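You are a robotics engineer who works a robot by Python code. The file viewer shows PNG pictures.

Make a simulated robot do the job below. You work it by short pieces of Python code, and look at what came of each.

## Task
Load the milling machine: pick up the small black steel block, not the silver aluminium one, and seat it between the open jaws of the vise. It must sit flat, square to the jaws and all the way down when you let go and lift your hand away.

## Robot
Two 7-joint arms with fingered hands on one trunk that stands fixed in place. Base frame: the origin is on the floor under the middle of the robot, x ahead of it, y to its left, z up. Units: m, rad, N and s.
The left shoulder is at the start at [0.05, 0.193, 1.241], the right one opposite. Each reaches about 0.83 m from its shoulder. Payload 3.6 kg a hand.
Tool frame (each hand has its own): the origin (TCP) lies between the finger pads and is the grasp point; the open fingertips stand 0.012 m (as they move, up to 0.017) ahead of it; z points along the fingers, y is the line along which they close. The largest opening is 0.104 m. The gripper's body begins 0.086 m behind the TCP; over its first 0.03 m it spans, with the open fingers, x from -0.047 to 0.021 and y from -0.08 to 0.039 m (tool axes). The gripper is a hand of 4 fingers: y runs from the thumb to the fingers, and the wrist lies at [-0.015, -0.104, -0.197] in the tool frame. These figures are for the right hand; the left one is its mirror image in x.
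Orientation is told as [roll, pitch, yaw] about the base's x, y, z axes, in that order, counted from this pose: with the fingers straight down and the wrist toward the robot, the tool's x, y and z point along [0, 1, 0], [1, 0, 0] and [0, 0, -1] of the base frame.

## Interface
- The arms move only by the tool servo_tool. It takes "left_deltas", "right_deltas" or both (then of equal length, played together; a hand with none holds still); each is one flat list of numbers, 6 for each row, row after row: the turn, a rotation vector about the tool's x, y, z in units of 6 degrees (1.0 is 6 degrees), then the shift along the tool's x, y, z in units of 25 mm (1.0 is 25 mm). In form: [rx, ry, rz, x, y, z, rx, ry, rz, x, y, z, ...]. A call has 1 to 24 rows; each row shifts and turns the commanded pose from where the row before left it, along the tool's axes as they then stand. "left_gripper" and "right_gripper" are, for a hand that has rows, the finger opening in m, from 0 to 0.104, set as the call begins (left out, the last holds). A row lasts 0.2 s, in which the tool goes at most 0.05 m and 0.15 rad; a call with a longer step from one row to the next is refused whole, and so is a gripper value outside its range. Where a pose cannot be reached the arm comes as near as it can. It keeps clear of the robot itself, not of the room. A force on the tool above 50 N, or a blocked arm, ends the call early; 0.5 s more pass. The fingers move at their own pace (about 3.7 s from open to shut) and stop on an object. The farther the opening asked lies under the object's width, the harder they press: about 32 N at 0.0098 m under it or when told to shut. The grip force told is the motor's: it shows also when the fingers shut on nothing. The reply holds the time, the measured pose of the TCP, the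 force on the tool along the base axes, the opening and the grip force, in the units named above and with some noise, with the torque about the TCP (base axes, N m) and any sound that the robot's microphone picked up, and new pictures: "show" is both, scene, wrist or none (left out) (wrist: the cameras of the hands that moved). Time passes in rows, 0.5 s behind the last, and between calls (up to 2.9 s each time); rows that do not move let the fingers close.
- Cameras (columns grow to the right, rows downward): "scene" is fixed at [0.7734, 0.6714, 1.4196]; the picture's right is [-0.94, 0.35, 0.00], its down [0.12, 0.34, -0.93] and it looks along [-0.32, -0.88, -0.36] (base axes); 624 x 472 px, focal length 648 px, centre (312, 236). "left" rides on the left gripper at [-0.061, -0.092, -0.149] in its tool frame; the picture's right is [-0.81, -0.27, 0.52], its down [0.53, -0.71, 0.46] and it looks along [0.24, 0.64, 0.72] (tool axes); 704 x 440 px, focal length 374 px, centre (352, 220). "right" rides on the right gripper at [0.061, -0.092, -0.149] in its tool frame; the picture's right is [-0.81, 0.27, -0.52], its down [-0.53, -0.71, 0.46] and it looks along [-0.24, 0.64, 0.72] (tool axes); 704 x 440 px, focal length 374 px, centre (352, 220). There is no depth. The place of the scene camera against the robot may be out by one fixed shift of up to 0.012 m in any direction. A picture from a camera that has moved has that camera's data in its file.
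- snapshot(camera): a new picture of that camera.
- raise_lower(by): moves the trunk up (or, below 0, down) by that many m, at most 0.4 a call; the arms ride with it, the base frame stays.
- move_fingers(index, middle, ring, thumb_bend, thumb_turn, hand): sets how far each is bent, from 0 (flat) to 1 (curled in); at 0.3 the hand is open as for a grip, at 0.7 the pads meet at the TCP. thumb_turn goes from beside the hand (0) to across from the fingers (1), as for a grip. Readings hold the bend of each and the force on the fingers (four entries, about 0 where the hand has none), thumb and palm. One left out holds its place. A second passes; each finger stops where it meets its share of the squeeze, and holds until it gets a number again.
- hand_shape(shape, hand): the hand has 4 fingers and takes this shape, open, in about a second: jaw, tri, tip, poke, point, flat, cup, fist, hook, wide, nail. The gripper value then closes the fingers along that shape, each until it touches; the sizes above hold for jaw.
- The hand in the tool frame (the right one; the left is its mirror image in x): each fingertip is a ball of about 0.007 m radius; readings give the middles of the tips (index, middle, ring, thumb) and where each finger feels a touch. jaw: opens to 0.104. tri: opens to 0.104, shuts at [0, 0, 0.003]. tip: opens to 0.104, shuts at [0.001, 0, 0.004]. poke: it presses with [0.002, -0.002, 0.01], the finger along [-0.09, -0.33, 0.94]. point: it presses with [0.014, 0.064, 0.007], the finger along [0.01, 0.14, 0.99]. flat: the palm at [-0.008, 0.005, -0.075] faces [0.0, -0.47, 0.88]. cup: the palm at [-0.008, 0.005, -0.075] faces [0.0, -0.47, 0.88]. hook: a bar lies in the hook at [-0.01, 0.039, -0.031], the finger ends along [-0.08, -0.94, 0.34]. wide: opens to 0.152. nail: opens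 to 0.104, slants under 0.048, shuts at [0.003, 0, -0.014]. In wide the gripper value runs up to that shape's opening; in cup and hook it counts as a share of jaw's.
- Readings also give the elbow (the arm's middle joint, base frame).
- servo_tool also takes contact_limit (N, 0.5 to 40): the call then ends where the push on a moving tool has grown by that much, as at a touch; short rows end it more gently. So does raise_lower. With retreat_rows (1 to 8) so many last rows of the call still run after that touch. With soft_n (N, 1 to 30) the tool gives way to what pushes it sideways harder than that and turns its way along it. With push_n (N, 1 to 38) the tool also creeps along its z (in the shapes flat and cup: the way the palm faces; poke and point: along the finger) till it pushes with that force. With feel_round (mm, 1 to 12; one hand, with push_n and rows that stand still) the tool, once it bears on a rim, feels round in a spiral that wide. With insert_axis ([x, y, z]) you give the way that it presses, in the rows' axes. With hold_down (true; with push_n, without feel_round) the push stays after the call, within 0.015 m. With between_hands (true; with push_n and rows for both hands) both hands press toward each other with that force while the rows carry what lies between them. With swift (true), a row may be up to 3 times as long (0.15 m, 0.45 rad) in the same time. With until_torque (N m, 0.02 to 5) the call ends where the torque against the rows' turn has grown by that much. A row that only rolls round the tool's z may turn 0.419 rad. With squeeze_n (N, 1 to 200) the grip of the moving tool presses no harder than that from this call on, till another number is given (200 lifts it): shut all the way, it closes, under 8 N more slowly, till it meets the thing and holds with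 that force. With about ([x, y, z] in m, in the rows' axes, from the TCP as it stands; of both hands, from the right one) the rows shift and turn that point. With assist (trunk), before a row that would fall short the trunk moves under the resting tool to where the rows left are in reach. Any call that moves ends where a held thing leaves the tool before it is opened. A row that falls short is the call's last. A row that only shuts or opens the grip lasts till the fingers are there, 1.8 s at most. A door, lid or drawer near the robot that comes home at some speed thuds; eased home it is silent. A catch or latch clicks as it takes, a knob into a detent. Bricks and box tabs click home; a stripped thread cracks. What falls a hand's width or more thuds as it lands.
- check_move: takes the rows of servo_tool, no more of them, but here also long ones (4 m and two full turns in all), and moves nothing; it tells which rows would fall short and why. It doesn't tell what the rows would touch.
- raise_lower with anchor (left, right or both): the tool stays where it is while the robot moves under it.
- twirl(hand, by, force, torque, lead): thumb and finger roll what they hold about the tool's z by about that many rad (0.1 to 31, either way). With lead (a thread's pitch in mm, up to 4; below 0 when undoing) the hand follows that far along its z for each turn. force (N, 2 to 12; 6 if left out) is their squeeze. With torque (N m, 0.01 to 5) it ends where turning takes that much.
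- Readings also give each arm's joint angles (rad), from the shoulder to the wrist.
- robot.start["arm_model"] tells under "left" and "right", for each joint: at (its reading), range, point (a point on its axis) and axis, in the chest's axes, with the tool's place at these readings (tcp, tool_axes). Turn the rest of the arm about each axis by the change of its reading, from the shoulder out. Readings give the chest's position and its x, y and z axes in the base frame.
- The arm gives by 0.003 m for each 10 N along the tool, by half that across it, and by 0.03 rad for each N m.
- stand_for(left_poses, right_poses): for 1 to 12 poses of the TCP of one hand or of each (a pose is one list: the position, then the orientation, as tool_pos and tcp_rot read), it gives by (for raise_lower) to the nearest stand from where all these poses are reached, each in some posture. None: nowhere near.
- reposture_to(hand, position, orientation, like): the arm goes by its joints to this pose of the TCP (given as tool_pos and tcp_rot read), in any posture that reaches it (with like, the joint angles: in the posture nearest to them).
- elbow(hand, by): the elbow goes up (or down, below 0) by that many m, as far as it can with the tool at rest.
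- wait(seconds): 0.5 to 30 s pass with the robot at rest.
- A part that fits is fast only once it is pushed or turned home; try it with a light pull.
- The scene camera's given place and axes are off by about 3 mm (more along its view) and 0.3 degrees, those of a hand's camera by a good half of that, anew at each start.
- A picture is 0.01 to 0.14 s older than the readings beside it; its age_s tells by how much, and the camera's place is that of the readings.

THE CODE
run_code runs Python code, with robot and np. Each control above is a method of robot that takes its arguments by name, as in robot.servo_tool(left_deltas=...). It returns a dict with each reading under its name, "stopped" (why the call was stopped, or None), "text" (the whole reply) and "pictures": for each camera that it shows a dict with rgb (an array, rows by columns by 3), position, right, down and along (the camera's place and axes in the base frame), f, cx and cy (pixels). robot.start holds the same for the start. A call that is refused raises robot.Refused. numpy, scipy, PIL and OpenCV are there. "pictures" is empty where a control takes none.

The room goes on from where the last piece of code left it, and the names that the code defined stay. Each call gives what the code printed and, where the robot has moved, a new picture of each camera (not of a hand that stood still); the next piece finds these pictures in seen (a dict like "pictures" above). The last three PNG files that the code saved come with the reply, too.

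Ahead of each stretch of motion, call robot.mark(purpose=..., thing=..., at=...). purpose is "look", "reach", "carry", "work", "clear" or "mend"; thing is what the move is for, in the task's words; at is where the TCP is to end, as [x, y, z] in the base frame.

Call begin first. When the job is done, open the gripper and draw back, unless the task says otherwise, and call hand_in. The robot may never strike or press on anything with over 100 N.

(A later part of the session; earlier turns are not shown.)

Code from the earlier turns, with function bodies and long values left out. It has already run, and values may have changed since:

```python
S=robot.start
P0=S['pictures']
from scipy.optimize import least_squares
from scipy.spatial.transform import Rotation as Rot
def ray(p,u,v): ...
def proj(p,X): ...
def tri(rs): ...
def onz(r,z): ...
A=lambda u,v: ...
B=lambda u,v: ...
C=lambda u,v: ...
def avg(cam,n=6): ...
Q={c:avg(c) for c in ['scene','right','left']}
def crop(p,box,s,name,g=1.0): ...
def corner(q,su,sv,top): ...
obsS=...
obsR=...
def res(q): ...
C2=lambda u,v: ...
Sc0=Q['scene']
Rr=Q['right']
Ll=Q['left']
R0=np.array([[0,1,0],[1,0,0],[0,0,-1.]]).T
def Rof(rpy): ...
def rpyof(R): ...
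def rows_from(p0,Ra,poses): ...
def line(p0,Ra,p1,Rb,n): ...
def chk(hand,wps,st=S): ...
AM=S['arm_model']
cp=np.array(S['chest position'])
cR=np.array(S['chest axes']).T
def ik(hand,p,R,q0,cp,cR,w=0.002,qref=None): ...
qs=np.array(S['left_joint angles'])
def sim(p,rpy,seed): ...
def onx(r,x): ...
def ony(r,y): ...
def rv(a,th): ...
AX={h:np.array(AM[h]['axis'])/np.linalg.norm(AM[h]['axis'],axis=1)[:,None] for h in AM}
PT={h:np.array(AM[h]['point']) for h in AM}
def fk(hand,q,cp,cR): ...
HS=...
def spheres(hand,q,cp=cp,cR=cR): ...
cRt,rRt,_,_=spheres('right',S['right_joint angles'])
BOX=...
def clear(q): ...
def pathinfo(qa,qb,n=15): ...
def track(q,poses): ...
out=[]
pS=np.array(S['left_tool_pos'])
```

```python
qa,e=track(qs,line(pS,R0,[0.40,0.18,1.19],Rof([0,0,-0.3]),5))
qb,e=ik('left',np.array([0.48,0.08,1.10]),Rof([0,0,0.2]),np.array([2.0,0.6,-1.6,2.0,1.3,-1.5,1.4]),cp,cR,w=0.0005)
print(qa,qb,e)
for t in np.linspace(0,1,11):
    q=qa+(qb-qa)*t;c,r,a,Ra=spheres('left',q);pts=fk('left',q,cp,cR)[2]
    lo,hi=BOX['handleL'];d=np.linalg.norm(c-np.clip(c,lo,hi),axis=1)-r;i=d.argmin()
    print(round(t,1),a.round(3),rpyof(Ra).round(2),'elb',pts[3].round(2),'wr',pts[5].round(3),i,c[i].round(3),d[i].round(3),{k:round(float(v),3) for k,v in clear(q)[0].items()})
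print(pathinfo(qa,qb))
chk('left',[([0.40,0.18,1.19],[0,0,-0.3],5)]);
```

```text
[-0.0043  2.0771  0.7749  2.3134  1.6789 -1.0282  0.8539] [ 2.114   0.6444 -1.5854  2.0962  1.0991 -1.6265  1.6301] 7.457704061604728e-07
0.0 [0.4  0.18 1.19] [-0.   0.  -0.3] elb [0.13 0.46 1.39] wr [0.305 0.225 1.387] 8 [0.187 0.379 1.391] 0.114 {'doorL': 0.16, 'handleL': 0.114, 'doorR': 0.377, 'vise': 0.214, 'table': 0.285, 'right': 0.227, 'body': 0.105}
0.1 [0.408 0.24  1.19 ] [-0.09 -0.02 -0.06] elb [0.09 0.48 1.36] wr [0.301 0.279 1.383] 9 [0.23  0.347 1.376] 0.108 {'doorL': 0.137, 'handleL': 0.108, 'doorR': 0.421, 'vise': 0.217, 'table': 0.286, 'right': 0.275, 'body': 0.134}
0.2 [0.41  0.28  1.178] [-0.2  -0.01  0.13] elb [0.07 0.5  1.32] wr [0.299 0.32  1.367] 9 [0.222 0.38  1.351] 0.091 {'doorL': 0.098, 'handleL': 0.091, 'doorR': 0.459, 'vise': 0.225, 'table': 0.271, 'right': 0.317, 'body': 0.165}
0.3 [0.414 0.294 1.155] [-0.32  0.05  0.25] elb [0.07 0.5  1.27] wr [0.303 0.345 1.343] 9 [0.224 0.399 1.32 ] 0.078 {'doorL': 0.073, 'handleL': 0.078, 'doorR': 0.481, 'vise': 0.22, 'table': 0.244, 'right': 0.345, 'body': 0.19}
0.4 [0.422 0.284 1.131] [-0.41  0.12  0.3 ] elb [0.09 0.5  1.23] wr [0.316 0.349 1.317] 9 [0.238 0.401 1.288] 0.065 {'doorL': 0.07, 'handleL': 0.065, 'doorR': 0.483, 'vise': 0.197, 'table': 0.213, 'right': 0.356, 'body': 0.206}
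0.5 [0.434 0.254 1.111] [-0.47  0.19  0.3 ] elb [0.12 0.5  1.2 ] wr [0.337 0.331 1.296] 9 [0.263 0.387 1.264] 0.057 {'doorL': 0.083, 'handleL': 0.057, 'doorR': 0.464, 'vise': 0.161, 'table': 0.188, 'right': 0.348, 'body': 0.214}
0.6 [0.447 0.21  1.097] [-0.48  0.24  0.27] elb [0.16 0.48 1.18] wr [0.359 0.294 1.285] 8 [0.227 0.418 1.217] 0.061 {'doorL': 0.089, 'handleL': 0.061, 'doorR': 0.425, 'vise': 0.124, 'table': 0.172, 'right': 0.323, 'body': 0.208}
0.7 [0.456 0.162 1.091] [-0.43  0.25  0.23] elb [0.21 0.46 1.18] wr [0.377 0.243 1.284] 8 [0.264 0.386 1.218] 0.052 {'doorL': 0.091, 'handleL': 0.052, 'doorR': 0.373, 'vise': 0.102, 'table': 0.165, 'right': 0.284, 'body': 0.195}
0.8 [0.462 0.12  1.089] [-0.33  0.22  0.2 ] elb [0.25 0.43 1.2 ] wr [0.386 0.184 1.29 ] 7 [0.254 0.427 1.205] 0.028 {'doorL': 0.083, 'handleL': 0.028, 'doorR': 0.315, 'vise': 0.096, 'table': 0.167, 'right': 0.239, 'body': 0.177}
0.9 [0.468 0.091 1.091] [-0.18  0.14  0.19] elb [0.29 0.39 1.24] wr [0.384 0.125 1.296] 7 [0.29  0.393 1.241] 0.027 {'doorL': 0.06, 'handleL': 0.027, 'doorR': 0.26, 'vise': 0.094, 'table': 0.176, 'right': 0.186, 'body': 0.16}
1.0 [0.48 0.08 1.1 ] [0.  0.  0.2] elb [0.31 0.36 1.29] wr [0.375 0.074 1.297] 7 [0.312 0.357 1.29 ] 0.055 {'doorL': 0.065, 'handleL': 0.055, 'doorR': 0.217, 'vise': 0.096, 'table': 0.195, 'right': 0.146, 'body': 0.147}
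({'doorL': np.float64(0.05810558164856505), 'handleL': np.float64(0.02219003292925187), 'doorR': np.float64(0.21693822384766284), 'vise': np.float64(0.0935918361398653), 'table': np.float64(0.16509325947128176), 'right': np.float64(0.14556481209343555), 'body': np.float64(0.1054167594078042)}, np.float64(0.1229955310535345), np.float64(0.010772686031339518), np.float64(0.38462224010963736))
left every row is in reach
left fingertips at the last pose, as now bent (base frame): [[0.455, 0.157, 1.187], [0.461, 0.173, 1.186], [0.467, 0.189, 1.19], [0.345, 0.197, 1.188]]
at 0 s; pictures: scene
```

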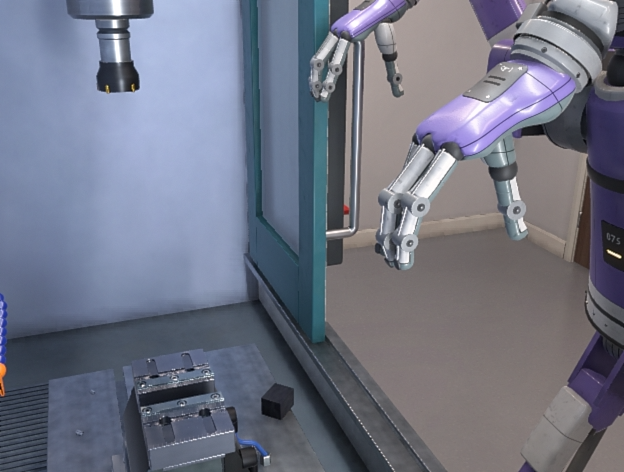

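```python
from scipy.interpolate import CubicSpline
def ease(n): 
    t=np.arange(1,n+1)/n;return 0.5*t+0.5*(3*t**2-2*t**3) if n>1 else t
def eline(p0,Ra,p1,Rb,n):
    w=Rot.from_matrix(Ra.T@Rb).as_rotvec()
    return [(np.array(p0)+(np.array(p1)-np.array(p0))*t,Ra@Rot.from_rotvec(w*t).as_matrix()) for t in ease(n)]
def brief(r):
    for k in ['stopped','t','left_tool_pos','left_tcp_rot','left_ft_force','left_moment','left_width','left_gripper_force','left_bend','left_finger forces','left_fingertips','left_joint angles','left_elbow','right_tool_pos','chest position','chest axes']: print(k,r.get(k))
    for k in r:
        if k not in S and k!='pictures': print('*',k,r[k])
robot.mark(purpose='reach',thing='small black steel block',at=[0.5505,-0.054,0.877])
r=robot.hand_shape(shape='tri',hand='left')
p=np.array(r['left_tool_pos']);R=Rof(r['left_tcp_rot'])
r=robot.servo_tool(left_deltas=rows_from(p,R,eline(p,R,[0.40,0.18,1.19],Rof([0,0,-0.3]),6)))
brief(r)
cp=np.array(r['chest position']);cR=np.array(r['chest axes']).T
qa=np.array(r['left_joint angles'])
for p in ([0.48,0.08,1.09],[0.49,0.05,1.06],[0.50,0.03,1.04]):
  for rpy in ([0,0,0.0],[0,0,0.2],[0,0,0.35]):
    for seed in ([1.6,0.6,-1.1,2.0,0.9,-1.7,1.3],[1.3,0.6,-0.8,2.0,0.7,-1.8,1.2]):
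        q,e=ik('left',np.array(p),Rof(rpy),np.array(seed),cp,cR,w=0.0005)
        o,dev,sink,Ln=pathinfo(qa,q)
        print(p,rpy,q.round(2),round(e,4),{k:round(float(v),3) for k,v in o.items() if v<0.08},np.round([dev,sink,Ln],3))
```

```text
stopped None
t 2.5
left_tool_pos [0.3999, 0.18, 1.1891]
left_tcp_rot [0.007, -0.005, -0.299]
left_ft_force [0.4, -0.1, 0.3]
left_moment [0.02, -0.03, 0.04]
left_width 0.1021
left_gripper_force 0.1
left_bend [0.31, 0.3, 0.95, 0.3, 0.97]
left_finger forces [0.0, 0.0, 0.0, 0.0, 0.0, 0.1]
left_fingertips [[-0.0073, 0.0576, 0.0032], [0.0086, 0.0595, 0.0037], [0.0244, -0.0073, -0.0551], [0.0, -0.0606, 0.0017]]
left_joint angles [0.009, 2.089, 0.761, 2.316, 1.674, -1.019, 0.86]
left_elbow [0.1269, 0.4548, 1.3952]
right_tool_pos [0.3748, -0.1879, 1.2689]
chest position [0.0303, -0.0002, 1.2492]
chest axes [[0.9352, 0.0, -0.354], [0.0, 1.0, 0.0001], [0.354, -0.0001, 0.9352]]
* left joints allow a turn about the tool's z of [2.967, -1.745]
[0.48, 0.08, 1.09] [0, 0, 0.0] [ 1.67  0.64 -1.11  2.12  0.89 -1.78  1.24] 0.0 {'doorL': 0.064, 'handleL': 0.036} [0.149 0.018 0.431]
[0.48, 0.08, 1.09] [0, 0, 0.0] [ 1.46  0.53 -0.87  2.12  0.74 -1.94  1.08] 0.0 {'doorL': 0.056, 'handleL': 0.051, 'vise': 0.075} [0.166 0.029 0.466]
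[0.48, 0.08, 1.09] [0, 0, 0.2] [ 1.68  0.57 -1.13  2.1   0.85 -1.92  1.43] 0.0 {'doorL': 0.057, 'handleL': 0.036} [0.156 0.026 0.449]
[0.48, 0.08, 1.09] [0, 0, 0.2] [ 1.59  0.53 -1.03  2.1   0.77 -1.99  1.36] 0.0 {'doorL': 0.053, 'handleL': 0.043, 'vise': 0.078} [0.165 0.031 0.465]
[0.48, 0.08, 1.09] [0, 0, 0.35] [ 1.74  0.54 -1.2   2.07  0.87 -1.99  1.59] 0.0 {'doorL': 0.052, 'handleL': 0.036} [0.158 0.031 0.455]
[0.48, 0.08, 1.09] [0, 0, 0.35] [ 1.74  0.54 -1.2   2.07  0.87 -1.99  1.59] 0.0 {'doorL': 0.052, 'handleL': 0.036} [0.158 0.031 0.455]
[0.49, 0.05, 1.06] [0, 0, 0.0] [ 1.64  0.55 -1.18  2.06  0.8  -1.74  1.27] 0.0 {'doorL': 0.058, 'handleL': 0.04, 'vise': 0.058} [0.162 0.017 0.483]
[0.49, 0.05, 1.06] [0, 0, 0.0] [ 1.43  0.45 -0.94  2.06  0.64 -1.89  1.1 ] 0.0 {'doorL': 0.05, 'handleL': 0.052, 'vise': 0.054} [0.181 0.029 0.521]
[0.49, 0.05, 1.06] [0, 0, 0.2] [ 1.65  0.49 -1.2   2.03  0.76 -1.88  1.45] 0.0 {'doorL': 0.05, 'handleL': 0.045, 'vise': 0.06} [0.17  0.025 0.502]
[0.49, 0.05, 1.06] [0, 0, 0.2] [ 1.49  0.42 -1.02  2.03  0.62 -1.99  1.32] 0.0 {'doorL': 0.044, 'handleL': 0.05, 'vise': 0.057} [0.187 0.034 0.534]
[0.49, 0.05, 1.06] [0, 0, 0.35] [ 1.65  0.44 -1.21  1.99  0.74 -1.98  1.58] 0.0 {'doorL': 0.043, 'handleL': 0.046, 'vise': 0.063} [0.177 0.032 0.517]
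[0.49, 0.05, 1.06] [0, 0, 0.35] [ 1.65  0.43 -1.2   1.99  0.74 -1.99  1.58] 0.0 {'doorL': 0.043, 'handleL': 0.047, 'vise': 0.063} [0.177 0.032 0.518]
[0.5, 0.03, 1.04] [0, 0, 0.0] [ 1.62  0.49 -1.22  1.99  0.74 -1.71  1.28] 0.0 {'doorL': 0.05, 'handleL': 0.047, 'vise': 0.043} [0.173 0.016 0.523]
[0.5, 0.03, 1.04] [0, 0, 0.0] [ 1.42  0.4  -0.99  1.99  0.58 -1.84  1.11] 0.0 {'doorL': 0.044, 'handleL': 0.047, 'vise': 0.04} [0.193 0.029 0.562]
[0.5, 0.03, 1.04] [0, 0, 0.2] [ 1.63  0.43 -1.24  1.95  0.71 -1.85  1.46] 0.0 {'doorL': 0.043, 'handleL': 0.045, 'vise': 0.047} [0.181 0.025 0.542]
[0.5, 0.03, 1.04] [0, 0, 0.2] [ 1.47  0.36 -1.06  1.95  0.56 -1.95  1.32] 0.0 {'doorL': 0.037, 'handleL': 0.044, 'vise': 0.044} [0.199 0.035 0.577]
[0.5, 0.03, 1.04] [0, 0, 0.35] [ 1.63  0.38 -1.24  1.92  0.69 -1.94  1.58] 0.0 {'doorL': 0.037, 'handleL': 0.042, 'vise': 0.051} [0.188 0.032 0.557]
[0.5, 0.03, 1.04] [0, 0, 0.35] [ 1.56  0.35 -1.17  1.92  0.62 -1.99  1.52] 0.0 {'doorL': 0.033, 'handleL': 0.042, 'vise': 0.05, 'table': 0.078} [0.196 0.036 0.573]
at 2 s; pictures: scene, left
```

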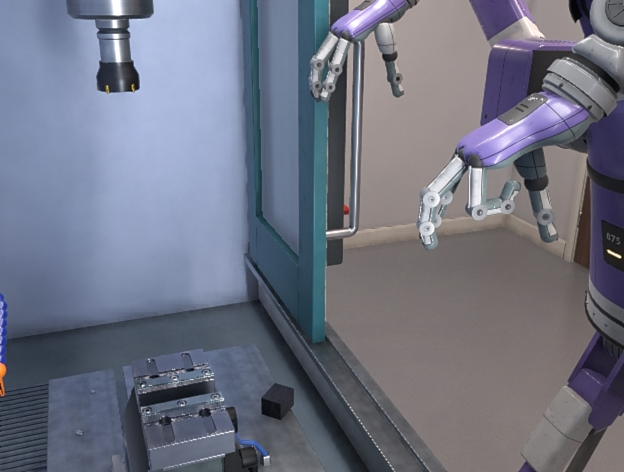

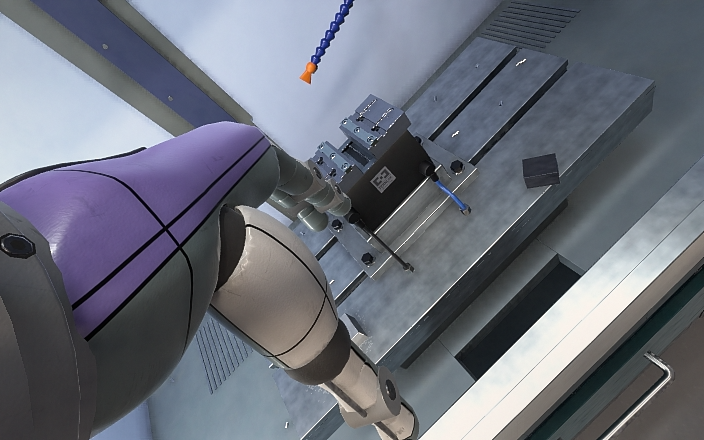

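```python
L1=avg('left',4)
pb=np.array([0.485,0.07,1.08]);rb=[0,0,0.15]
q,e=ik('left',pb,Rof(rb),np.array([1.6,0.6,-1.1,2.0,0.9,-1.7,1.3]),cp,cR,w=0.0005)
print(q,e,pathinfo(qa,q))
try:
    r=robot.reposture_to(hand='left',position=list(map(float,pb)),orientation=rb,like=list(map(float,q)))
    brief(r)
except robot.Refused as ex: print('refused',ex)
```

```text
[ 1.6699  0.5617 -1.152   2.0807  0.8247 -1.869   1.3873] 4.5760731955704385e-07 ({'doorL': np.float64(0.0560471415775383), 'handleL': np.float64(0.037491915944212195), 'doorR': np.float64(0.2109682090153455), 'vise': np.float64(0.07192444022913412), 'table': np.float64(0.13623890525218355), 'right': np.float64(0.14369772389709304), 'body': np.float64(0.10484832485718681)}, np.float64(0.15882307592340678), np.float64(0.02367542792806243), np.float64(0.4625722477681806))
stopped None
t 6.0
left_tool_pos [0.4844, 0.0683, 1.0796]
left_tcp_rot [-0.002, 0.005, 0.152]
left_ft_force [0.1, 0.3, -0.4]
left_moment [-0.01, 0.03, -0.01]
left_width 0.1021
left_gripper_force 0.1
left_bend [0.31, 0.3, 0.95, 0.3, 0.97]
left_finger forces [0.1, 0.1, 0.0, 0.1, 0.0, 0.0]
left_fingertips [[-0.0073, 0.0576, 0.0032], [0.0086, 0.0595, 0.0037], [0.0244, -0.0073, -0.0551], [0.0, -0.0606, 0.0017]]
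left_joint angles [1.655, 0.553, -1.129, 2.08, 0.819, -1.885, 1.377]
left_elbow [0.3206, 0.3353, 1.1765]
right_tool_pos [0.375, -0.1879, 1.269]
chest position [0.0303, -0.0001, 1.2494]
chest axes [[0.9353, -0.0001, -0.3538], [0.0001, 1.0, 0.0], [0.3538, 0.0, 0.9353]]
at 6 s; pictures: scene, left
```

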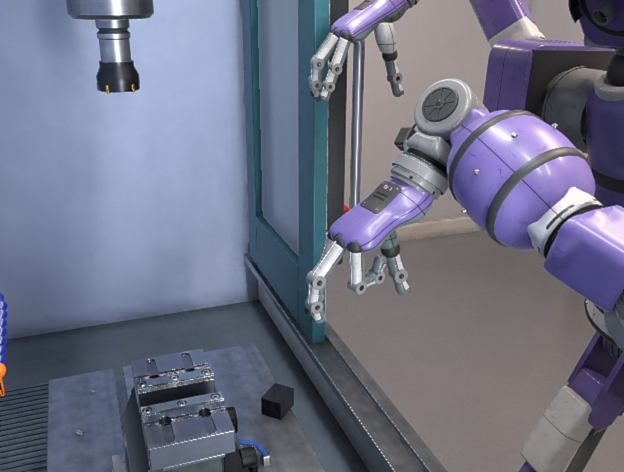

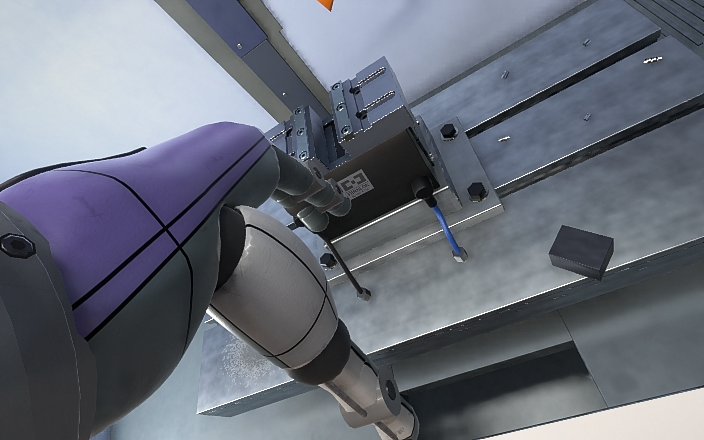

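```python
L2=avg('left',6)
st=r
chk('left',[([0.55,-0.054,0.95],[0,0,0.77],7),([0.55,-0.054,0.875],[0,0,0.77],3),([0.55,-0.04,0.98],[0,0,0.6],3),([0.59,0.03,1.08],[0,0,0.3],3),([0.705,0.102,1.08],[0,0,0],5),([0.705,0.102,1.04],[0,0,0],2)],st);
crop(L2,(538,212,626,292),11,'a.png',0.6)
crop(L1,(510,142,570,200),15,'b.png',0.6)
crop(L2,(275,65,395,185),8,'c.png',0.6)
```

```text
left every row is in reach
left fingertips at the last pose, as now bent (base frame): [[0.764, 0.095, 1.039], [0.765, 0.112, 1.038], [0.699, 0.128, 1.096], [0.646, 0.103, 1.039]]
at 6 s; pictures: scene, a.png, b.png, c.png
```

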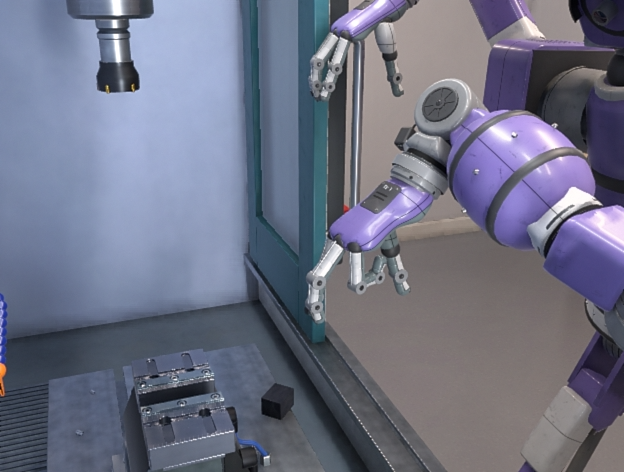

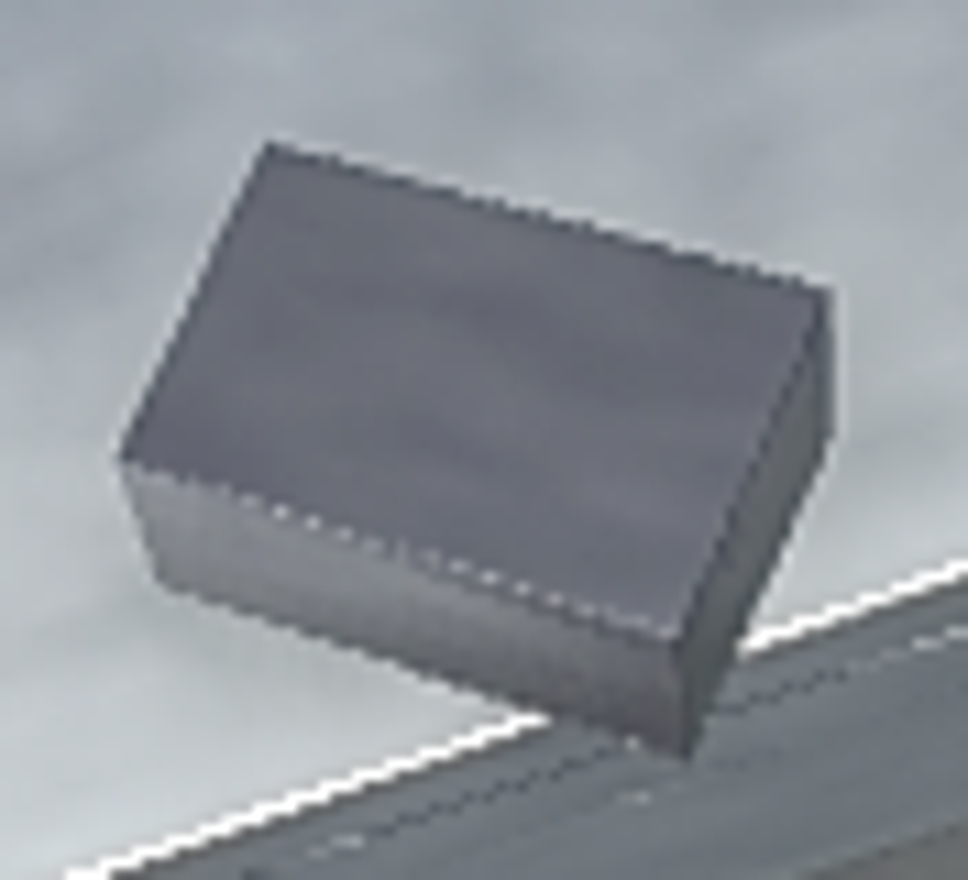

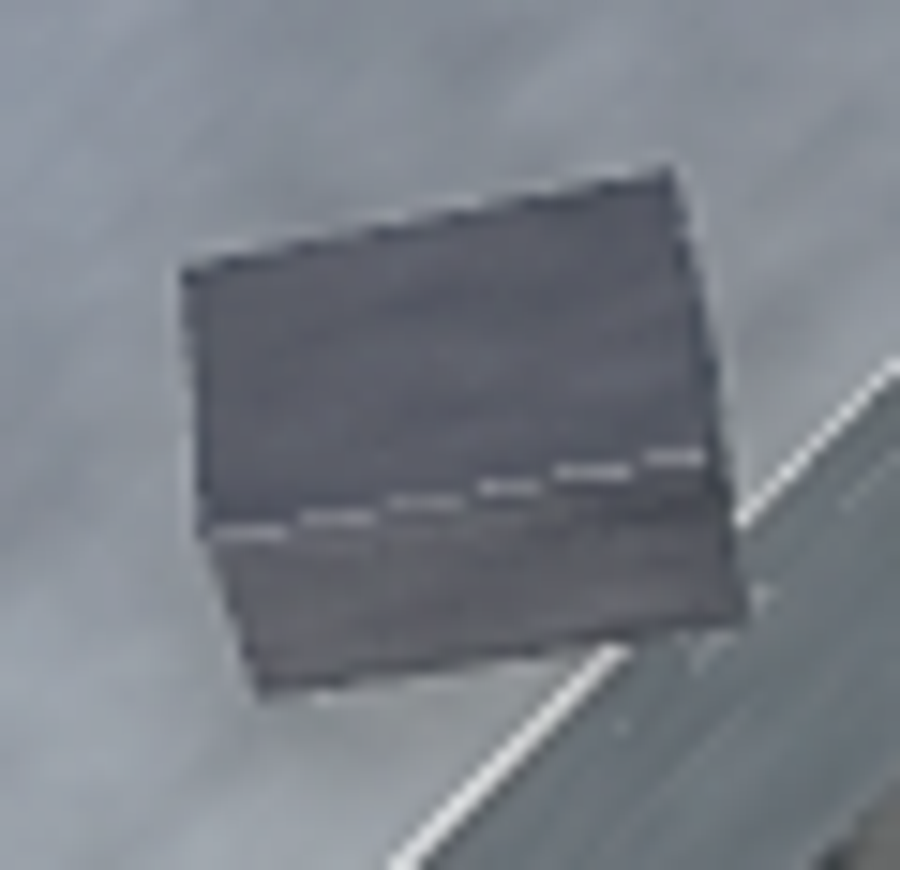

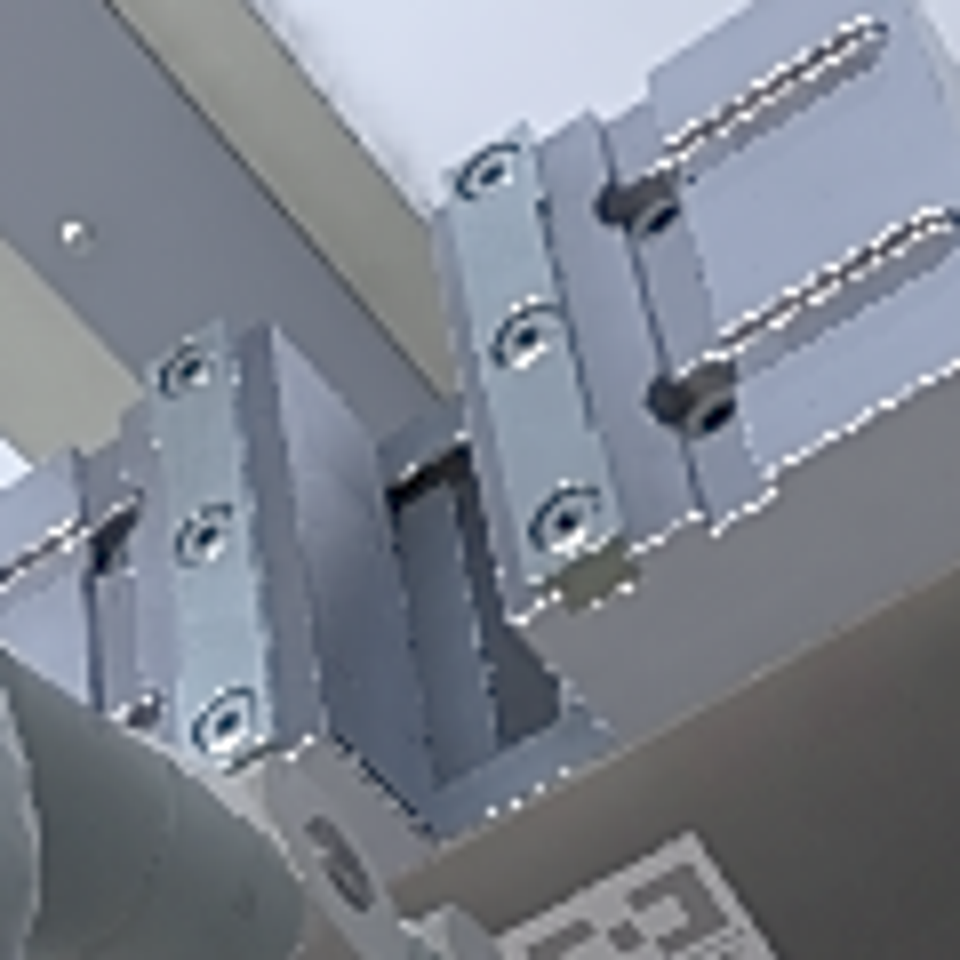

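```python
V={'S':('scene',Q['scene']),'R':('right',Q['right']),'L0':('left',Q['left']),'L1':('left',L1),'L2':('left',L2)}
OB=[] # view, key, u, v
def add(view,x0,y0,s,d):
    for k,(u,v) in (d.items() if isinstance(d,dict) else d): OB.append((view,k,x0+u/s,y0+v/s))
add('S',250,372,15,obsS);add('R',140,205,15,obsR)
add('L2',538,212,11,{(1,-1,1):(266,140),(-1,-1,1):(832,288),(-1,1,1):(678,640),(1,1,1):(116,458),(1,1,0):(160,585),(-1,1,0):(690,766),(-1,-1,0):(838,435)})
add('L1',510,142,15,{(1,-1,1):(178,266),(-1,-1,1):(673,166),(-1,1,1):(725,452),(1,1,1):(198,538),(1,1,0):(260,702),(-1,1,0):(752,622)})
add('L2',275,65,8,dict(bL0=(225,722),bL1=(205,535),bL2=(188,367),bR0=(564,519),bR1=(525,336),bR2=(489,171),eL0=(325,735),eL2=(270,323),eR0=(512,624),eR2=(432,212),iL2=(222,318),iR2=(445,172),iR0=(525,580)))
add('L0',460,85,9,dict(bL0=(398,638),bL1=(254,479),bL2=(126,335),bR0=(765,409),bR1=(598,256),bR2=(448,118),eL0=(514,643),eR0=(704,514),eR2=(357,168),iL2=(155,287),iR2=(387,132),iR0=(742,470)))
add('R',95,5,10,dict(bL0=(192,335),bL1=(368,228),bL2=(528,135),bR0=(543,575),bR1=(703,463),bR2=(851,360),eL0=(243,437),eR0=(428,566),eL2=(620,200)))
add('S',125,355,10,dict(bL0=(905,412),bL1=(570,481),bL2=(221,553),bR0=(812,168),bR1=(493,228),bR2=(169,289),eR0=(893,248),eR2=(135,398)))
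add('R',20,0,4,dict(p0=(620,735),p1=(30,384),h0=(622,664),h1=(124,360)))
add('L0',420,50,4,dict(p0=(922,538),p1=(260,905),h0=(819,498),h1=(258,815)))
def camfix(p,e,pe=None):
    M=np.array([p['right'],p['down'],p['along']]).T
    U,_,Vt=np.linalg.svd(M);M=U@Vt
    pos=np.array(p['position'])+M@e[:3];M2=M@Rot.from_rotvec(e[3:]).as_matrix()
    o=dict(p);o.update(position=pos,right=M2[:,0],down=M2[:,1],along=M2[:,2]);return o
def vpt(v,k):
    x,y,z,th,bx,by,ex,ey,step,iy=v
    s=1 if k[1]=='L' else -1;j=int(k[2])-1
    l={'b':(j*bx,s*by,0),'e':(j*ex,s*ey,-step),'i':(j*ex,s*iy,0)}[k[0]]
    return np.array([x,y,z])+rv([0,0,1],th)@np.array(l)
free=['p0','p1','h0','h1']
def bundle(verbose=True):
    vs=list(V);nv=len(vs)
    x0=np.concatenate([[0.5505,-0.054,0.853,0.77,0.04,0.03,0.027],[0.705,0.102,1.023,0,0.034,0.024,0.04,0.013,0.003,0.0175],[.63,-.012,.867,.63,.218,.867,.65,0,.875,.65,.2,.875],np.zeros(18),np.zeros(6*nv)])
    ci={'scene':0,'right':1,'left':2}
    def cams(x): return {k:camfix(V[k][1],x[29+6*ci[V[k][0]]:35+6*ci[V[k][0]]]+x[47+6*i:53+6*i]) for i,k in enumerate(vs)}
    def res(x):
        cs=cams(x);r=[]
        for view,k,u,v in OB:
            X=corner(x[:7],*k) if isinstance(k,tuple) else (x[17+3*free.index(k):20+3*free.index(k)] if k in free else vpt(x[7:17],k))
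            r.append((proj(cs[view],X)-[u,v])/0.4)
        sig=np.array([.008]*3+[.005]*3+([.002]*3+[.003]*3)*2+([.0003]*3+[.0007]*3)*nv)
        return np.concatenate(r+[x[29:]/sig])
    f=least_squares(res,x0,loss='soft_l1',x_scale=0.001)
    sd=np.sqrt(np.diag(np.linalg.inv(f.jac.T@f.jac)))
    if verbose:
        print('block',f.x[:7],sd[:7]);print('vise',f.x[7:17],sd[7:17]);print('cam',f.x[29:47].reshape(3,6));print('rms px',np.sqrt(np.mean(f.fun[:2*len(OB)]**2))*0.4)
        for o,e in zip(OB,f.fun[:2*len(OB)].reshape(-1,2)*0.4):
            if np.abs(e).max()>0.9: print(o[:2],e)
    return f.x,cams(f.x)
X,CS=bundle()
```

```text
block [ 0.5468 -0.0547  0.8632  0.7675  0.0396  0.03    0.0273] [0.0016 0.0017 0.0029 0.0047 0.0002 0.0002 0.0004]
vise [ 0.699   0.0992  1.0299 -0.0015  0.0338  0.0236  0.0393  0.0128  0.0045
  0.0174] [0.0017 0.0016 0.0023 0.0031 0.0002 0.0001 0.0002 0.0002 0.0002 0.0002]
cam [[ 0.0099  0.0027  0.0004  0.001  -0.0016 -0.0014]
 [-0.0015 -0.0005  0.0006 -0.001  -0.001   0.0003]
 [ 0.0022 -0.0026 -0.0019  0.0011  0.0019 -0.0022]]
rms px 0.23855280581319685
('L1', (-1, 1, 1)) [-0.9668  0.1049]
at 6 s; pictures: none, as the robot has not moved
```

```python
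cmd_p=np.array(r['left_tool_pos']);cmd_R=Rof(r['left_tcp_rot'])
def go(poses,**kw):
    global cmd_p,cmd_R,r
    r=robot.servo_tool(left_deltas=rows_from(cmd_p,cmd_R,poses),**kw)
    if r['stopped']: cmd_p=np.array(r['left_tool_pos']);cmd_R=Rof(r['left_tcp_rot'])
    else: cmd_p=np.array(poses[-1][0]);cmd_R=poses[-1][1]
    return r
go(eline(cmd_p,cmd_R,[0.5475,-0.0547,0.93],Rof([0,0,0.768]),10),left_gripper=0.07)
brief(r)
L3=avg('left',6)
crop(L3,(290,170,470,400),4,'a.png',0.7)
```

```text
stopped None
t 8.7
left_tool_pos [0.5494, -0.0526, 0.9291]
left_tcp_rot [-0.004, -0.006, 0.766]
left_ft_force [-0.1, -0.2, -0.4]
left_moment [-0.01, -0.03, 0.01]
left_width 0.0729
left_gripper_force 0.0
left_bend [0.43, 0.43, 0.95, 0.42, 0.99]
left_finger forces [0.1, 0.0, 0.0, 0.1, 0.0, 0.1]
left_fingertips [[-0.0086, 0.042, 0.0047], [0.0092, 0.0416, 0.0041], [0.0244, -0.0073, -0.0551], [-0.0003, -0.0432, 0.0023]]
left_joint angles [1.627, -0.042, -1.522, 1.216, 0.667, -1.796, 1.97]
left_elbow [0.3472, 0.1519, 1.1501]
right_tool_pos [0.375, -0.1877, 1.2691]
chest position [0.0305, 0.0, 1.2491]
chest axes [[0.9351, -0.0001, -0.3545], [0.0, 1.0, -0.0001], [0.3545, 0.0, 0.9351]]
* left joints allow a turn about the tool's z of [2.793, -0.698]
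at 9 s; pictures: scene, left, a.png
```

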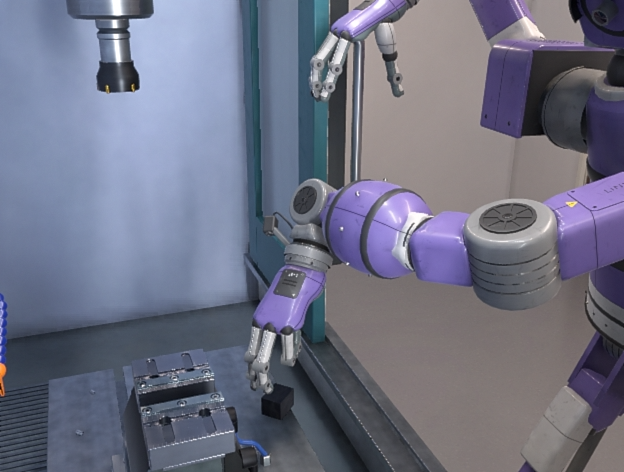

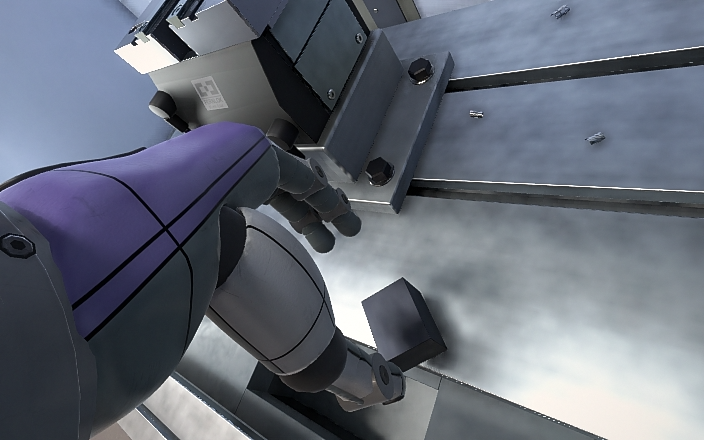

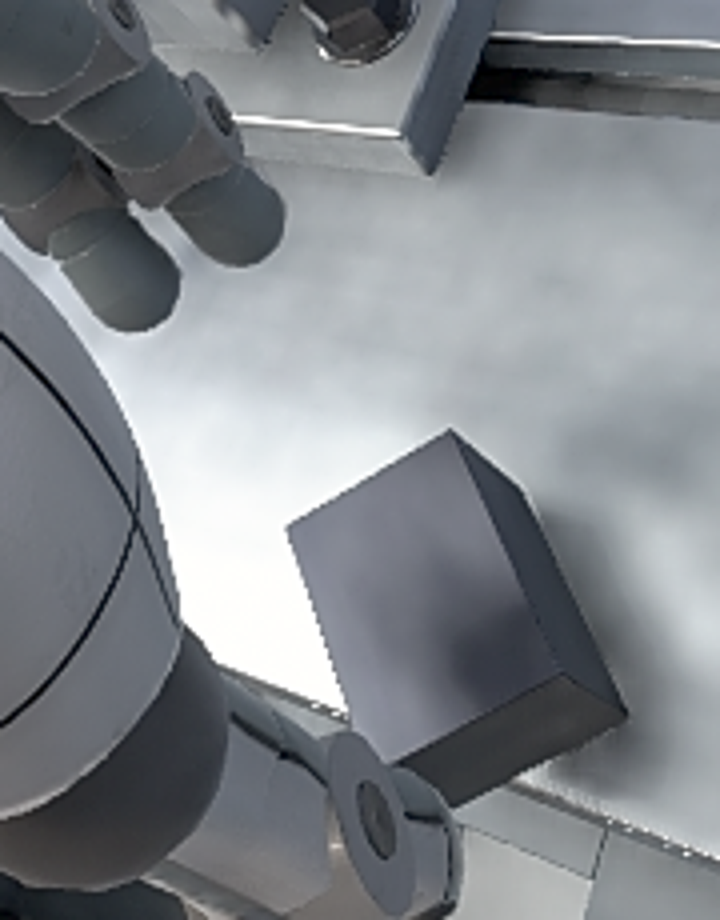

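```python
V['L3']=('left',L3)
add('L3',290,170,4,{(1,-1,1):(451,428),(1,1,1):(286,528),(-1,-1,1):(564,674),(-1,-1,0):(629,715),(1,-1,0):(526,491),'p0':(402,132)})
X,CS=bundle()
from PIL import ImageDraw
def overlay(p,box,s,name,pts=(),segs=(),circ=(),g=0.7):
    im=crop(p,box,s,name,g);d=ImageDraw.Draw(im);T=lambda X:(proj(p,X)-np.array(box[:2]))*s
    for P in pts:
        u,v=T(P);d.ellipse([u-3,v-3,u+3,v+3],outline='red')
    for a,b,c in segs: d.line([tuple(T(a)),tuple(T(b))],fill=c)
    for P,rad in circ:
        u,v=T(P);rr=rad*p['f']/((P-p['position'])@p['along'])*s;d.ellipse([u-rr,v-rr,u+rr,v+rr],outline='yellow')
    im.save(name)
s_=robot.snapshot(camera='left');print(s_['text'])
tp=np.array(r['left_tool_pos']);tR=Rof(r['left_tcp_rot'])
tips=[tp+tR@np.array(t) for t in r['left_fingertips']]
overlay(CS['L3'],(290,190,460,420),5,'a.png',pts=[corner(X[:7],a,b,c) for a in(1,-1) for b in (1,-1) for c in (0,1)],circ=[(tips[i],0.007) for i in (0,1,3)])
print([proj(L3,tips[i]) for i in (0,1,3)],[proj(CS['L3'],tips[i]) for i in (0,1,3)])
```

```text
block [ 0.5489 -0.052   0.8628  0.7708  0.0395  0.03    0.0273] [0.0011 0.0011 0.0024 0.0043 0.0002 0.0002 0.0004]
vise [0.7011 0.1024 1.0297 0.0002 0.0339 0.0236 0.0394 0.0128 0.0045 0.0175] [0.0011 0.001  0.0021 0.0031 0.0002 0.0001 0.0002 0.0002 0.0002 0.0002]
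cam [[ 0.0095  0.0042 -0.0034  0.0011 -0.0025 -0.0022]
 [-0.0031 -0.0024  0.0006  0.0006 -0.0006 -0.0001]
 [ 0.0001 -0.0022 -0.0003  0.0004  0.0002 -0.0033]]
rms px 0.26742862777973414
('L1', (-1, 1, 1)) [-0.9294  0.155 ]
taken
[array([355.5241, 225.21  ]), array([330.0178, 241.685 ]), array([393.9076, 380.1185])] [array([355.4079, 228.7667]), array([329.8899, 245.0754]), array([393.1957, 384.6964])]
at 9 s; pictures: a.png
```

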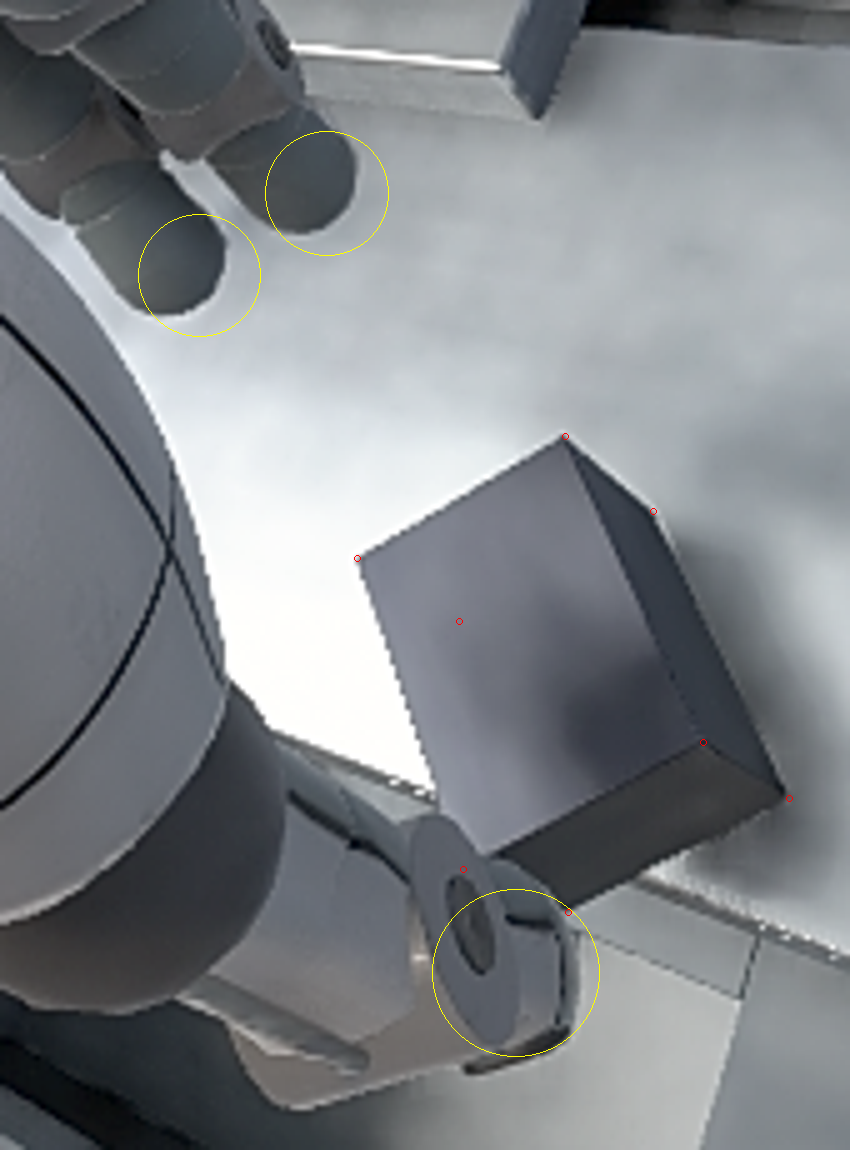

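```python
def proj(p,X):
    d=np.array(X)-p['position']; z=d@p['along'];a=(d@p['right'])/z;b=(d@p['down'])/z;k=1+p.get('k1',0)*(a*a+b*b)
    return np.stack([p['cx']+p['f']*a*k,p['cy']+p['f']*b*k],-1)
def ray(p,u,v):
    a0=(u-p['cx'])/p['f'];b0=(v-p['cy'])/p['f'];a,b=a0,b0
    for i in range(5):
        k=1+p.get('k1',0)*(a*a+b*b);a,b=a0/k,b0/k
    d=np.array(p['along'])+np.array(p['right'])*a+np.array(p['down'])*b
    return np.array(p['position']),d/np.linalg.norm(d)
ci={'scene':0,'right':1,'left':2}
def fixed(p,cam,x,ex=np.zeros(6)):
    c=ci[cam];o=camfix(p,x[29+6*c:35+6*c]+ex);o['f']=p['f']*(1+x[47+2*c]);o['k1']=x[48+2*c];return o
def bundle(verbose=True,fs=0.01,ks=0.02):
    vs=list(V);nv=len(vs)
    x0=np.concatenate([[0.5505,-0.054,0.853,0.77,0.04,0.03,0.027],[0.705,0.102,1.023,0,0.034,0.024,0.04,0.013,0.003,0.0175],[.63,-.012,.867,.63,.218,.867,.65,0,.875,.65,.2,.875],np.zeros(24),np.zeros(6*nv)])
    def cams(x): return {k:fixed(V[k][1],V[k][0],x,x[53+6*i:59+6*i]) for i,k in enumerate(vs)}
    def res(x):
        cs=cams(x);r=[]
        for view,k,u,v in OB:
            X=corner(x[:7],*k) if isinstance(k,tuple) else (x[17+3*free.index(k):20+3*free.index(k)] if k in free else vpt(x[7:17],k))
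            r.append((proj(cs[view],X)-[u,v])/0.4)
        sig=np.array([.008]*3+[.005]*3+([.002]*3+[.003]*3)*2+[fs,ks]*3+([.0003]*3+[.0007]*3)*nv)
        return np.concatenate(r+[x[29:]/sig])
    f=least_squares(res,x0,loss='soft_l1',f_scale=2,x_scale=0.001)
    sd=np.sqrt(np.diag(np.linalg.inv(f.jac.T@f.jac)))
    if verbose:
        print('block',f.x[:7],sd[:7]);print('vise',f.x[7:17],sd[7:17]);print('cam',f.x[29:47].reshape(3,6),f.x[47:53],sd[47:53]);print('rms px',np.sqrt(np.mean(f.fun[:2*len(OB)]**2))*0.4,'cost',f.cost)
        for o,e in zip(OB,f.fun[:2*len(OB)].reshape(-1,2)*0.4):
            if np.abs(e).max()>0.9: print(o[:2],e)
    return f.x,cams(f.x)
bundle(fs=1e-5,ks=1e-5);bundle(fs=0.01,ks=1e-5)
X,CS=bundle()
# tool pose from the camera's data
p0=P0['left'];M0=np.array([p0['right'],p0['down'],p0['along']]).T;Rt0=Rof(S['left_tcp_rot'])
Mc=Rt0.T@M0;tc=Rt0.T@(p0['position']-np.array(S['left_tool_pos']));print(tc)
def toolof(p):
    M=np.array([p['right'],p['down'],p['along']]).T;U,_,Vt=np.linalg.svd(M@Mc.T);R=U@Vt
    return p['position']-R@tc,R
a,b=toolof(L3);print(a,rpyof(b),cmd_p,rpyof(cmd_R))
```

```text
block [ 0.5487 -0.0519  0.8626  0.7707  0.0395  0.0301  0.0273] [0.0009 0.0009 0.0021 0.0038 0.0002 0.0002 0.0003]
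vise [ 0.701   0.1025  1.0296 -0.0002  0.0339  0.0236  0.0394  0.0128  0.0045
  0.0174] [0.0009 0.0008 0.0018 0.0027 0.0002 0.0001 0.0002 0.0001 0.0002 0.0002]
cam [[ 0.0095  0.0043 -0.0034  0.0011 -0.0022 -0.0023]
 [-0.0029 -0.0021  0.0005  0.0008 -0.001  -0.0001]
 [ 0.     -0.0021 -0.0004  0.0001  0.0003 -0.0032]] [-0. -0.  0.  0.  0.  0.] [0. 0. 0. 0. 0. 0.]
rms px 0.26603719654535074 cost 41.73328434668345
('L1', (-1, 1, 1)) [-0.9024  0.1761]
block [ 0.5491 -0.0519  0.8621  0.7707  0.0395  0.03    0.0273] [0.001  0.0009 0.0021 0.0038 0.0002 0.0002 0.0003]
vise [ 0.7013  0.1024  1.0288 -0.0003  0.0338  0.0236  0.0394  0.0128  0.0044
  0.0174] [0.001  0.0009 0.002  0.0027 0.0002 0.0001 0.0002 0.0001 0.0002 0.0002]
cam [[ 0.0091  0.0055 -0.0019  0.0017 -0.0022 -0.0023]
 [-0.003  -0.0019 -0.0002  0.0009 -0.0018  0.0002]
 [ 0.0004 -0.0021 -0.0001  0.0002  0.0005 -0.0032]] [-0.0015 -0.      0.0045  0.      0.002   0.    ] [0.0075 0.     0.0051 0.     0.005  0.    ]
rms px 0.26445629608791144 cost 41.28290458191661
('L1', (-1, 1, 1)) [-0.9185  0.1803]
block [ 0.549  -0.0521  0.8617  0.7704  0.0394  0.03    0.0273] [0.0011 0.0009 0.0022 0.0038 0.0002 0.0002 0.0003]
vise [ 0.701   0.1021  1.0286 -0.0005  0.0338  0.0236  0.0393  0.0127  0.0045
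  0.0174] [0.0011 0.0009 0.0021 0.0028 0.0002 0.0001 0.0002 0.0002 0.0002 0.0002]
cam [[ 0.0092  0.0052 -0.0008  0.0009 -0.0023 -0.002 ]
 [-0.0029 -0.0018 -0.0002  0.0009 -0.0022 -0.0002]
 [ 0.0004 -0.0019 -0.0002  0.0002  0.0016 -0.0034]] [-0.0012 -0.0021  0.0046  0.0016  0.0007  0.0092] [0.0075 0.0181 0.0051 0.0062 0.0054 0.0063]
rms px 0.2619395162431638 cost 40.15953648984547
('L1', (-1, 1, 1)) [-0.9284  0.1783]
[-0.0602 -0.0927 -0.1492]
[ 0.5503 -0.0518  0.9302] [-0.0051 -0.0053  0.7634] [ 0.5475 -0.0547  0.93  ] [0.    0.    0.768]
at 9 s; pictures: none, as the robot has not moved
```

```python
pm=np.array(st['left_tool_pos']);Rm=Rof(st['left_tcp_rot']);D=Rof(rb)@Rm.T
cmd_p=pb+D@(cmd_p-pm);cmd_R=D@cmd_R;print('synced cmd',cmd_p,rpyof(cmd_R))
g=np.array([0.5490,-0.0521,0.8815])
robot.mark(purpose='reach',thing='small black steel block',at=list(map(float,g)))
go(eline(cmd_p,cmd_R,g,Rof([0,0,0.771]),5),left_gripper=0.058)
brief(r)
L4=avg('left',6);S4=avg('scene',4)
a,b=toolof(L4);print(a,rpyof(b))
tips=[a+b@np.array(t) for t in r['left_fingertips']]
cs=[corner(X[:7],i,j,c) for i in(1,-1) for j in (1,-1) for c in (0,1)]
overlay(fixed(L4,'left',X),(290,200,450,400),5,'a.png',pts=cs,circ=[(tips[i],0.007) for i in (0,1,3)])
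overlay(fixed(S4,'scene',X),(230,350,320,440),10,'b.png',pts=cs,circ=[(tips[i],0.007) for i in (0,1,3)])
```

```text
synced cmd [ 0.5485 -0.0527  0.9304] [-0.0013 -0.0052  0.766 ]
stopped None
t 10.3
left_tool_pos [0.5488, -0.0527, 0.8812]
left_tcp_rot [0.002, -0.004, 0.774]
left_ft_force [-0.4, -0.1, -0.2]
left_moment [0.01, 0.03, 0.03]
left_width 0.0584
left_gripper_force 0.1
left_bend [0.47, 0.48, 0.95, 0.47, 1.0]
left_finger forces [0.1, 0.0, 0.0, 0.0, 0.0, 0.0]
left_fingertips [[-0.0088, 0.0361, 0.0041], [0.0086, 0.0354, 0.0047], [0.0244, -0.0073, -0.0551], [0.0006, -0.0371, 0.0026]]
left_joint angles [1.546, -0.072, -1.555, 1.112, 0.609, -1.705, 1.974]
left_elbow [0.3364, 0.1435, 1.1239]
right_tool_pos [0.3751, -0.1879, 1.2689]
chest position [0.0306, -0.0002, 1.2491]
chest axes [[0.935, 0.0, -0.3545], [0.0, 1.0, 0.0001], [0.3545, -0.0001, 0.935]]
* left joints allow a turn about the tool's z of [1.745, -0.524]
[ 0.5509 -0.0516  0.8803] [ 0.0009 -0.0033  0.7694]
at 10 s; pictures: scene, left, a.png, b.png
```

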